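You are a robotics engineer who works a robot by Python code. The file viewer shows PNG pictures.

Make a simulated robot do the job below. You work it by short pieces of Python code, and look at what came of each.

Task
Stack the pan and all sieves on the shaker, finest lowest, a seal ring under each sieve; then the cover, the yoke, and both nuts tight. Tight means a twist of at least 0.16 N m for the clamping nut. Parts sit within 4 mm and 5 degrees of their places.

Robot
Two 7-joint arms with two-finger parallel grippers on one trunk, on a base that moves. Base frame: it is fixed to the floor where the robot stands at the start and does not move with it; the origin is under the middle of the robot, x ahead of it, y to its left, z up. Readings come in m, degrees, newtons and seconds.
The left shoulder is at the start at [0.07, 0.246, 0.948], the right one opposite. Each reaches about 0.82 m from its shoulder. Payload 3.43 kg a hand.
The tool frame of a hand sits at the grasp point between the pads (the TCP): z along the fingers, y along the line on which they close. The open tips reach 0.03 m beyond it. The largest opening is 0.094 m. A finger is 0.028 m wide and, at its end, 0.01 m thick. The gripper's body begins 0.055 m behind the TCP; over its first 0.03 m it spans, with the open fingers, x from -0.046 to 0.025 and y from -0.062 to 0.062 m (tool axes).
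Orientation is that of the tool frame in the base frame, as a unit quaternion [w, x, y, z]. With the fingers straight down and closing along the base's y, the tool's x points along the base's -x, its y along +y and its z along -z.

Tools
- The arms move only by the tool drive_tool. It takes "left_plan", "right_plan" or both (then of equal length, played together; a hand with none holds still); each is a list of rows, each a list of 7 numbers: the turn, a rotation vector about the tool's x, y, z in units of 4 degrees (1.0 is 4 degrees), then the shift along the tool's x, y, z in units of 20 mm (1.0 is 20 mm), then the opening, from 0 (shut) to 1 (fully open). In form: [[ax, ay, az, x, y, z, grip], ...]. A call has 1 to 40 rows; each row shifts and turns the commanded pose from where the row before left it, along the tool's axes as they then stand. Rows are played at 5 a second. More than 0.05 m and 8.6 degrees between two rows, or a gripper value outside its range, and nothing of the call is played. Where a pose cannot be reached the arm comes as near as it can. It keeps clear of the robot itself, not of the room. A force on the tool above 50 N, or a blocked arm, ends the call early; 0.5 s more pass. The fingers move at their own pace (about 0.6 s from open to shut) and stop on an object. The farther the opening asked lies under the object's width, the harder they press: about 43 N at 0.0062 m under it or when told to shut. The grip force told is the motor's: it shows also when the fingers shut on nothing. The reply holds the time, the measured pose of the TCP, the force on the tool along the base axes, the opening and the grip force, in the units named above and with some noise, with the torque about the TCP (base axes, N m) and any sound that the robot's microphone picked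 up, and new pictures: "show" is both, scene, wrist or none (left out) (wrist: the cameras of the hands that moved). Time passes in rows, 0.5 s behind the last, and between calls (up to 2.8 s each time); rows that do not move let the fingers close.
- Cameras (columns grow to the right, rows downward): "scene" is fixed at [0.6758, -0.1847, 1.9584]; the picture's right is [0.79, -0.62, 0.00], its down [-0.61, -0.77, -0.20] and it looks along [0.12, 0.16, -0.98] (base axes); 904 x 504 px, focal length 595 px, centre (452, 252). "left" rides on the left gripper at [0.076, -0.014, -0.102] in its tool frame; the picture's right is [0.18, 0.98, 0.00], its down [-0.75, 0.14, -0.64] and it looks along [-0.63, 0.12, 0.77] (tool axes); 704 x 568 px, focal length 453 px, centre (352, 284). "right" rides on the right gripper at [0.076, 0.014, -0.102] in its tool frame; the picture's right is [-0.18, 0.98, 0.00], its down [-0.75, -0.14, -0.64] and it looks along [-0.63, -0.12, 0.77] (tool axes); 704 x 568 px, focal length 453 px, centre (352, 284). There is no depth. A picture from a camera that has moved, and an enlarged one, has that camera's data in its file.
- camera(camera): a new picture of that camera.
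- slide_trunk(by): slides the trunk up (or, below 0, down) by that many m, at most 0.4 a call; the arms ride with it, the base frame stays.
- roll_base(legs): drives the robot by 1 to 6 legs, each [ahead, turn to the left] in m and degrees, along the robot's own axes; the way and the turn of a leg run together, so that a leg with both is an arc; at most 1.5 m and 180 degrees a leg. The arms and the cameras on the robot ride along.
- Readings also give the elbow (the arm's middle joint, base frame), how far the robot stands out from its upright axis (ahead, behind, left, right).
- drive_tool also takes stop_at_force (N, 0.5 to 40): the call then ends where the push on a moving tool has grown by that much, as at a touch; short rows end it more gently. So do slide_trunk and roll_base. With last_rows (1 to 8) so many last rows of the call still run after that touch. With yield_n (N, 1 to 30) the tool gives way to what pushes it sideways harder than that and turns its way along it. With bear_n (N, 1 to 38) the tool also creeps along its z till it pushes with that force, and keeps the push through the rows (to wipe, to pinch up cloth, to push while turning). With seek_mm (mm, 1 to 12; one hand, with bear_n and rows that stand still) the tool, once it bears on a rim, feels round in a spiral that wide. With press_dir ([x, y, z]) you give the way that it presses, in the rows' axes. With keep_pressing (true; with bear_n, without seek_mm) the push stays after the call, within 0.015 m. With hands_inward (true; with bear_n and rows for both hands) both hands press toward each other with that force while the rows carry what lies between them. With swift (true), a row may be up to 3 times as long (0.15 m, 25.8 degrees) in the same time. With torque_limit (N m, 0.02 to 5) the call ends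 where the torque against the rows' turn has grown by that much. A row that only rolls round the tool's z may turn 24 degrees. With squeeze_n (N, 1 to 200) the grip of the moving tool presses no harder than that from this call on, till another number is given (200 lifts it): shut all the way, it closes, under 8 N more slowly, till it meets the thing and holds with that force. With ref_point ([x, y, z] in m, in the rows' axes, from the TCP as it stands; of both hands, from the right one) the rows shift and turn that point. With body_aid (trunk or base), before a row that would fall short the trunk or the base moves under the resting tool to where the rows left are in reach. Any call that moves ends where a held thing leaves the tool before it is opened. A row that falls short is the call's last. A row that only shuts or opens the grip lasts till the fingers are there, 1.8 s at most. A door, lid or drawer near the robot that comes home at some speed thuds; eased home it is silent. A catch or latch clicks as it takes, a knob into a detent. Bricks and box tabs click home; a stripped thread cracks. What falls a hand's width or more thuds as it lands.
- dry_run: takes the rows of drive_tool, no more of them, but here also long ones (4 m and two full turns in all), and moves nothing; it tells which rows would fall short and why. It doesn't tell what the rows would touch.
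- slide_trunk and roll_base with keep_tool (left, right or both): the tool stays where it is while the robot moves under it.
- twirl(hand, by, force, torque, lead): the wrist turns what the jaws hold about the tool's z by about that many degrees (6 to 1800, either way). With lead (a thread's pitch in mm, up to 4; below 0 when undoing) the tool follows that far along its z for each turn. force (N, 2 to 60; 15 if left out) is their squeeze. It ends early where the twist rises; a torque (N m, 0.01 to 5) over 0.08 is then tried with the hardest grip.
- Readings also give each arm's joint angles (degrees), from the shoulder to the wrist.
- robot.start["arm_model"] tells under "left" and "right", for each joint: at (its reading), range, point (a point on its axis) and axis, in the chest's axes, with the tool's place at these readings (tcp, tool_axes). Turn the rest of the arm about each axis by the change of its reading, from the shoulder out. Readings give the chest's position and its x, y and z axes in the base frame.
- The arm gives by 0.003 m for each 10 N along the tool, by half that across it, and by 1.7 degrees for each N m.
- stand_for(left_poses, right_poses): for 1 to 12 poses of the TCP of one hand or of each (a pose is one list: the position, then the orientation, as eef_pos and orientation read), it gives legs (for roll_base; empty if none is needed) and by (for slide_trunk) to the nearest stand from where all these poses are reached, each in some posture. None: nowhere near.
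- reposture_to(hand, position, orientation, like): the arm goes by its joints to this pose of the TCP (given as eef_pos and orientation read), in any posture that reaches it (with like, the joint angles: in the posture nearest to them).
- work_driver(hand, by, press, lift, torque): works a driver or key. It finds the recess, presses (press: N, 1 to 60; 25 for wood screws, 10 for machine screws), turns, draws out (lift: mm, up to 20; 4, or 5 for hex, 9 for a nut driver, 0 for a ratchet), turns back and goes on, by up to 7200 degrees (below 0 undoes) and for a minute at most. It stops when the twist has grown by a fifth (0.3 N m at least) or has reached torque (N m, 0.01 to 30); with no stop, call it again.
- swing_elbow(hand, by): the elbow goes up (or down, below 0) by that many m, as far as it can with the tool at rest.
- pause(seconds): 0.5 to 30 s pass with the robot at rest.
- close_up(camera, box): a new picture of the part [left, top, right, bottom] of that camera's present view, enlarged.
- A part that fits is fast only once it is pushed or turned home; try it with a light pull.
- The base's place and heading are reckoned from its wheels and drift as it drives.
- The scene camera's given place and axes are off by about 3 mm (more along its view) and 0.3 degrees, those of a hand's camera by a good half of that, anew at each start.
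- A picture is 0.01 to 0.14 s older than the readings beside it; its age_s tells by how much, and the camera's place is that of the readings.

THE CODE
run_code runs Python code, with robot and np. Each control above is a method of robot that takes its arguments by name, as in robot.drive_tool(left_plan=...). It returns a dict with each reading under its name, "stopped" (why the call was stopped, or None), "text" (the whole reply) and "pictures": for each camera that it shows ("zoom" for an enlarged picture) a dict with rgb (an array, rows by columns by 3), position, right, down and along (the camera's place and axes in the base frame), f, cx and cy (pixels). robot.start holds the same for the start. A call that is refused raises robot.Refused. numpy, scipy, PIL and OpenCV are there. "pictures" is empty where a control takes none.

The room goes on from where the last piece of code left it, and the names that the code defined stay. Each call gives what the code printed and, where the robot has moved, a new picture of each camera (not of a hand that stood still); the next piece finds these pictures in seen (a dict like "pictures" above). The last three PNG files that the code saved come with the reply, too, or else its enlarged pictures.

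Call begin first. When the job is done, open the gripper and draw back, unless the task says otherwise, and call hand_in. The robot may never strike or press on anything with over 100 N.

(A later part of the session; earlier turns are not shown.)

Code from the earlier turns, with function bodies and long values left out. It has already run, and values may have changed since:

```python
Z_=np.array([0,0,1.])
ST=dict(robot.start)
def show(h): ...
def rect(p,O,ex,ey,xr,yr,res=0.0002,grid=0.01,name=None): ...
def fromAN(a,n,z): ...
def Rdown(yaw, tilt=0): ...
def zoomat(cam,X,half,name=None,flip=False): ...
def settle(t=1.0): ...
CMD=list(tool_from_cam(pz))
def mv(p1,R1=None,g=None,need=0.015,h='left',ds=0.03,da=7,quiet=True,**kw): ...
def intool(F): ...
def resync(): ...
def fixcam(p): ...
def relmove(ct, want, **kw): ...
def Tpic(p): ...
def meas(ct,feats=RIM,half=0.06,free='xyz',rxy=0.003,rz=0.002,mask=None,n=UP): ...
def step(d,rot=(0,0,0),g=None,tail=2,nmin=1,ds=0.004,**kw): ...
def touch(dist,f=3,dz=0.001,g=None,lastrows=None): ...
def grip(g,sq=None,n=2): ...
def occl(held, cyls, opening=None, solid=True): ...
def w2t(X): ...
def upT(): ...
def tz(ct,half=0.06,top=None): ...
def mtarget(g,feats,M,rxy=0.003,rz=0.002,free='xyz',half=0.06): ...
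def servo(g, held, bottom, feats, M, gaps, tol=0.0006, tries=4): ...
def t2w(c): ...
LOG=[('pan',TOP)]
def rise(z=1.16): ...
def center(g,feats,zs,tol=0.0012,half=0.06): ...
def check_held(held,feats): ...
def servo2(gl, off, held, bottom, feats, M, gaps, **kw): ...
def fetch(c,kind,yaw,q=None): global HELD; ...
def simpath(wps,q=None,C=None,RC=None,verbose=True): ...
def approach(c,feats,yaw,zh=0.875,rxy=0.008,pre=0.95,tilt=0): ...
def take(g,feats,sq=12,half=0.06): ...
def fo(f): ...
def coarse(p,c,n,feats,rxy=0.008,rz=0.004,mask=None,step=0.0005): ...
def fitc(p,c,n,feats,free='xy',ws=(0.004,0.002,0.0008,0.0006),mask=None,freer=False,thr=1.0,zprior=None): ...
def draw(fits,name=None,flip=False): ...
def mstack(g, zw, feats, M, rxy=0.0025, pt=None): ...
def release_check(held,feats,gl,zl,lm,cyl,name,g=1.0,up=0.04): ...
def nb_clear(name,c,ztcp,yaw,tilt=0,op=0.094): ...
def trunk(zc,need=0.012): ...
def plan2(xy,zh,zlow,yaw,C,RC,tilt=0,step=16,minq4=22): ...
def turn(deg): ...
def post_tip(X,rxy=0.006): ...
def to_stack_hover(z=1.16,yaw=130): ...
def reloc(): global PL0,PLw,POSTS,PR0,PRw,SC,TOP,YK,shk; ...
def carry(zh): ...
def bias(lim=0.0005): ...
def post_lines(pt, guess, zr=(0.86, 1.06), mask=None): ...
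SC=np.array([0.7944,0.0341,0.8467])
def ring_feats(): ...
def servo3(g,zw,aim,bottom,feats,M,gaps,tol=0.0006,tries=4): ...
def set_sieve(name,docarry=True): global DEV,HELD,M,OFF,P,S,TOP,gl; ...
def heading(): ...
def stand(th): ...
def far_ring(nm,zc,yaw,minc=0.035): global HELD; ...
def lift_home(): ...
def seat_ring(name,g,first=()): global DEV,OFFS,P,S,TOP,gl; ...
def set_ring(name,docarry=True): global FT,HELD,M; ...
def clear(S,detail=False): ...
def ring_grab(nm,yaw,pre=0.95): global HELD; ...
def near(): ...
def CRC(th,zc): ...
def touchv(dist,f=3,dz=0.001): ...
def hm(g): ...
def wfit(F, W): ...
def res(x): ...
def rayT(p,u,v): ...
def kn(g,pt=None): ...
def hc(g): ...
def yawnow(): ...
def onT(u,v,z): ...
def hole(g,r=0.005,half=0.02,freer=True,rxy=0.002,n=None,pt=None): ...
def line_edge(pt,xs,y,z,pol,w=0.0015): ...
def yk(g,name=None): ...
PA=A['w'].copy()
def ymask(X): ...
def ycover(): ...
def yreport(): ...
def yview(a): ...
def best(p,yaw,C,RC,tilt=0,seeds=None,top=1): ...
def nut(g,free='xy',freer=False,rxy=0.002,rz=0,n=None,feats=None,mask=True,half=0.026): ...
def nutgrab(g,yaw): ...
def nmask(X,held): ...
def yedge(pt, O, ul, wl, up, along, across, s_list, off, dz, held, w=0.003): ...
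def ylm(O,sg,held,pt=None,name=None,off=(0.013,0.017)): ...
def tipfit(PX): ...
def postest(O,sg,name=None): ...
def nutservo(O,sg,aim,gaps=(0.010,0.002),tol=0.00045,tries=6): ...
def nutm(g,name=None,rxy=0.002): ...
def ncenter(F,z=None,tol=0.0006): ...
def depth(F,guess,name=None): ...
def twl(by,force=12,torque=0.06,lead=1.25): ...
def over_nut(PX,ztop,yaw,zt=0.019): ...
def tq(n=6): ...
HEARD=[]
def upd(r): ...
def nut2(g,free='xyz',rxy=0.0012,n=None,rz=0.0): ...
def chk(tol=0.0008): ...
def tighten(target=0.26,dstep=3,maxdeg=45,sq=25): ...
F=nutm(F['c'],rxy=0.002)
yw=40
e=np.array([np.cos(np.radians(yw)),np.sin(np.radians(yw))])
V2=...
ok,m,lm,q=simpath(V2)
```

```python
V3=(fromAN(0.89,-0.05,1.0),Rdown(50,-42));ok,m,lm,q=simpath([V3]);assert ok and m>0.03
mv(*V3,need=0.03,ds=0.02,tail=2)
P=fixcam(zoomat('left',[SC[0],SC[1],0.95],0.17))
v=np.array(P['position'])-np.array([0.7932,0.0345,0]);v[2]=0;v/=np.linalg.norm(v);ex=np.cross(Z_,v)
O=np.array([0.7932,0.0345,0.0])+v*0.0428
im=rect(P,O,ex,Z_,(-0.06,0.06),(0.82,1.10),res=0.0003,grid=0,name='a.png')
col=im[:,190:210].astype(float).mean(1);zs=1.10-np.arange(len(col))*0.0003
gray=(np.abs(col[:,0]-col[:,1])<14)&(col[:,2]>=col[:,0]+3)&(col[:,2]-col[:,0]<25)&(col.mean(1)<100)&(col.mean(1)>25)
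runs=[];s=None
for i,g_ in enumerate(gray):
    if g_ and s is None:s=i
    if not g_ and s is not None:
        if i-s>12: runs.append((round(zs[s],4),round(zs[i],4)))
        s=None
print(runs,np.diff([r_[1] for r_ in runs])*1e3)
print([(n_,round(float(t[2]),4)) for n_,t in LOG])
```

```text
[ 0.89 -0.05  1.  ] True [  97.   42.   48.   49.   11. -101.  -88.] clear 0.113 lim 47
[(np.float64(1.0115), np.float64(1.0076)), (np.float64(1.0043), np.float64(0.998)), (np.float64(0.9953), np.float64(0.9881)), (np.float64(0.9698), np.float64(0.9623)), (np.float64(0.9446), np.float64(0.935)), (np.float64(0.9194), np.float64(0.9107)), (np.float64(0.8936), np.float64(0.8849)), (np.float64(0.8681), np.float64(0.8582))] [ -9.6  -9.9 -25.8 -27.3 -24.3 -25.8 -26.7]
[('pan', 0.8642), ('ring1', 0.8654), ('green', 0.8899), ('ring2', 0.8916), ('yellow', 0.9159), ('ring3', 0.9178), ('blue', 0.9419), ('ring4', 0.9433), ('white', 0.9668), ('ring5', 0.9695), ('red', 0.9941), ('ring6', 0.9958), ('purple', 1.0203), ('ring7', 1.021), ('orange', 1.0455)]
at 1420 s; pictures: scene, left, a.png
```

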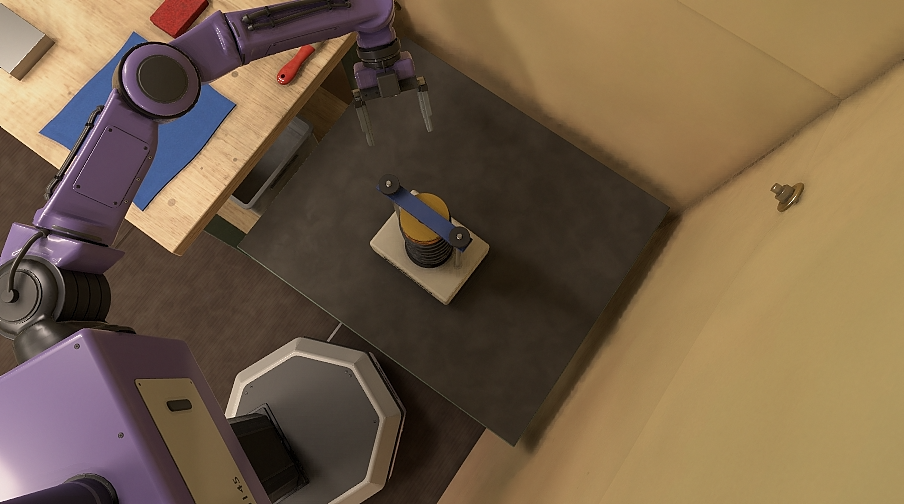

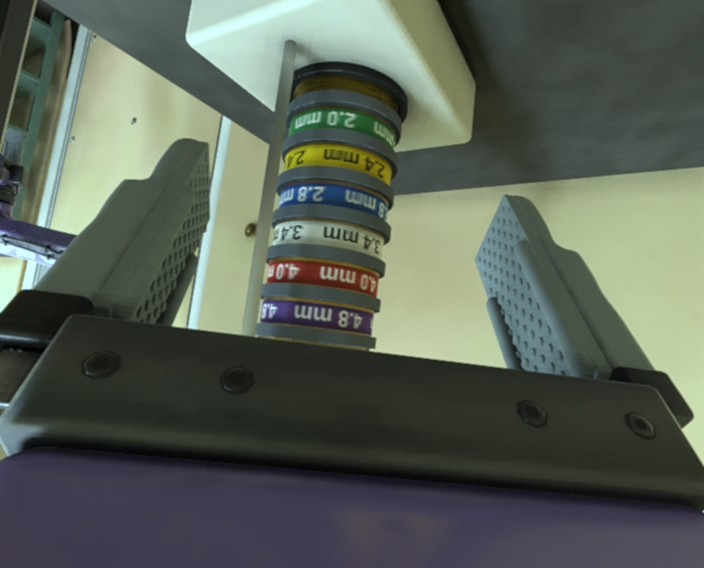

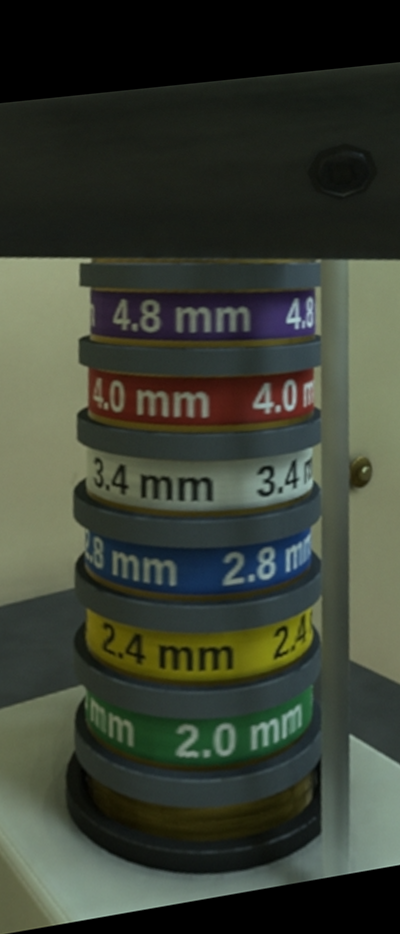

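```python
W=[(fromAN(0.89,0.0,1.12),Rdown(70,-15)),(fromAN(0.84,0.08,1.17),Rdown(110))]
ok,m,lm,q=simpath(W);assert ok and m>0.04
for p,R in W: mv(p,R,g=1.0,need=0.035,ds=0.02,tail=1)
settle(1.5);show('left');print(HEARD,ST['left_mean force'],ST['right_opening'])
zoomat('scene',[SC[0],SC[1],1.0],0.16,'a.png')
```

```text
[0.89 0.   1.12] True [135.  50.  29.  79. -18. -86. -57.] clear 0.121 lim 35
[0.84 0.08 1.17] True [164.  47.   5.  96. -24. -87. -13.] clear 0.161 lim 6
left p [0.7796 0.323  1.1669] an [0.84   0.081  1.1669] z [ 0.002 -0.005 -1.   ] y [ 0.8    0.6   -0.002] F [-0.3, -0.5, 0.0] M [-0.01, 0.0, 0.0] open 0.0938 0.0 
   q [163.5, 51.9, 8.4, 96.4, -27.0, -90.9, -9.9] elbow an [0.554 0.246 1.42 ] chest [0.2582, -0.0593, 1.2532]
[] [0.17, 0.05, -0.01] 0.0941
at 1427 s; pictures: scene, left, a.png
```

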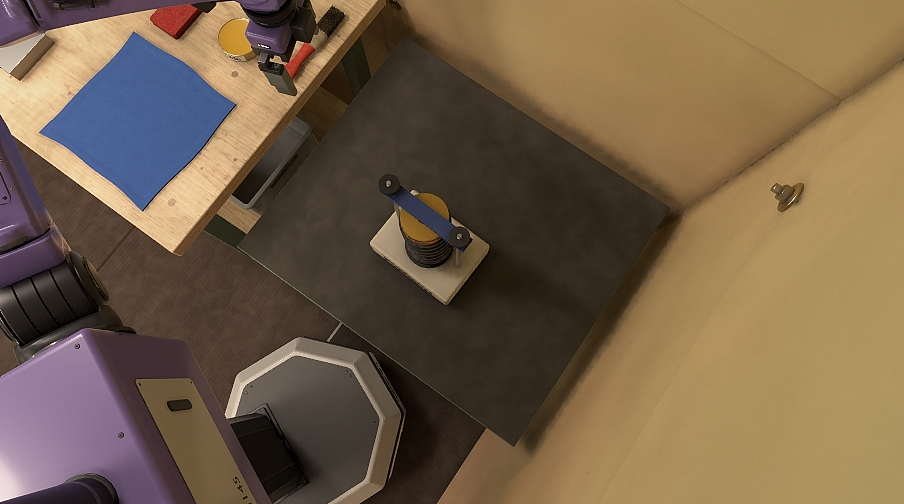

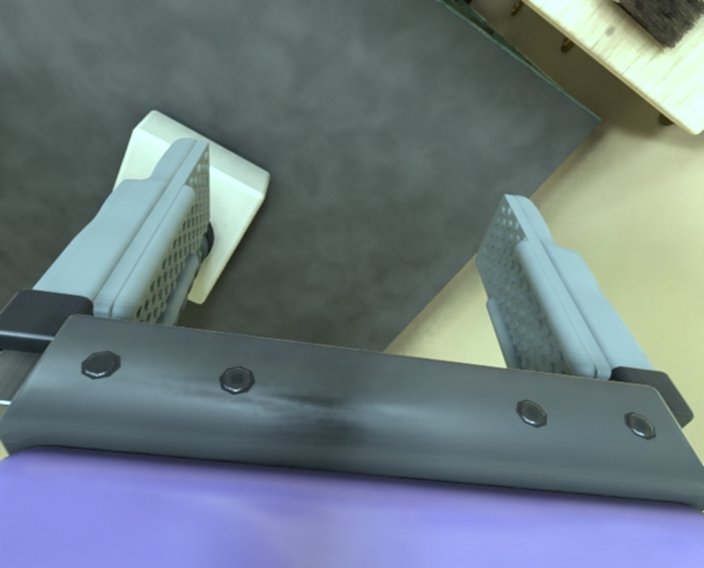

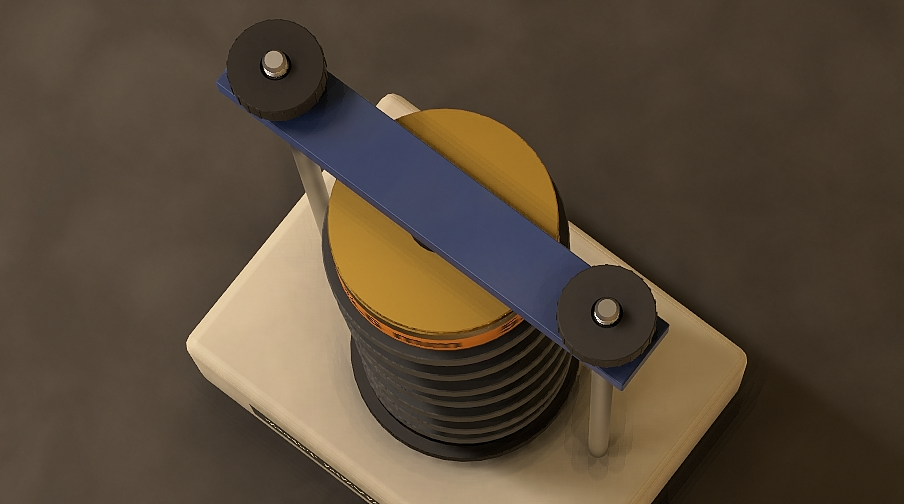

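Request:
hand_in()

```text
Handed in.
```

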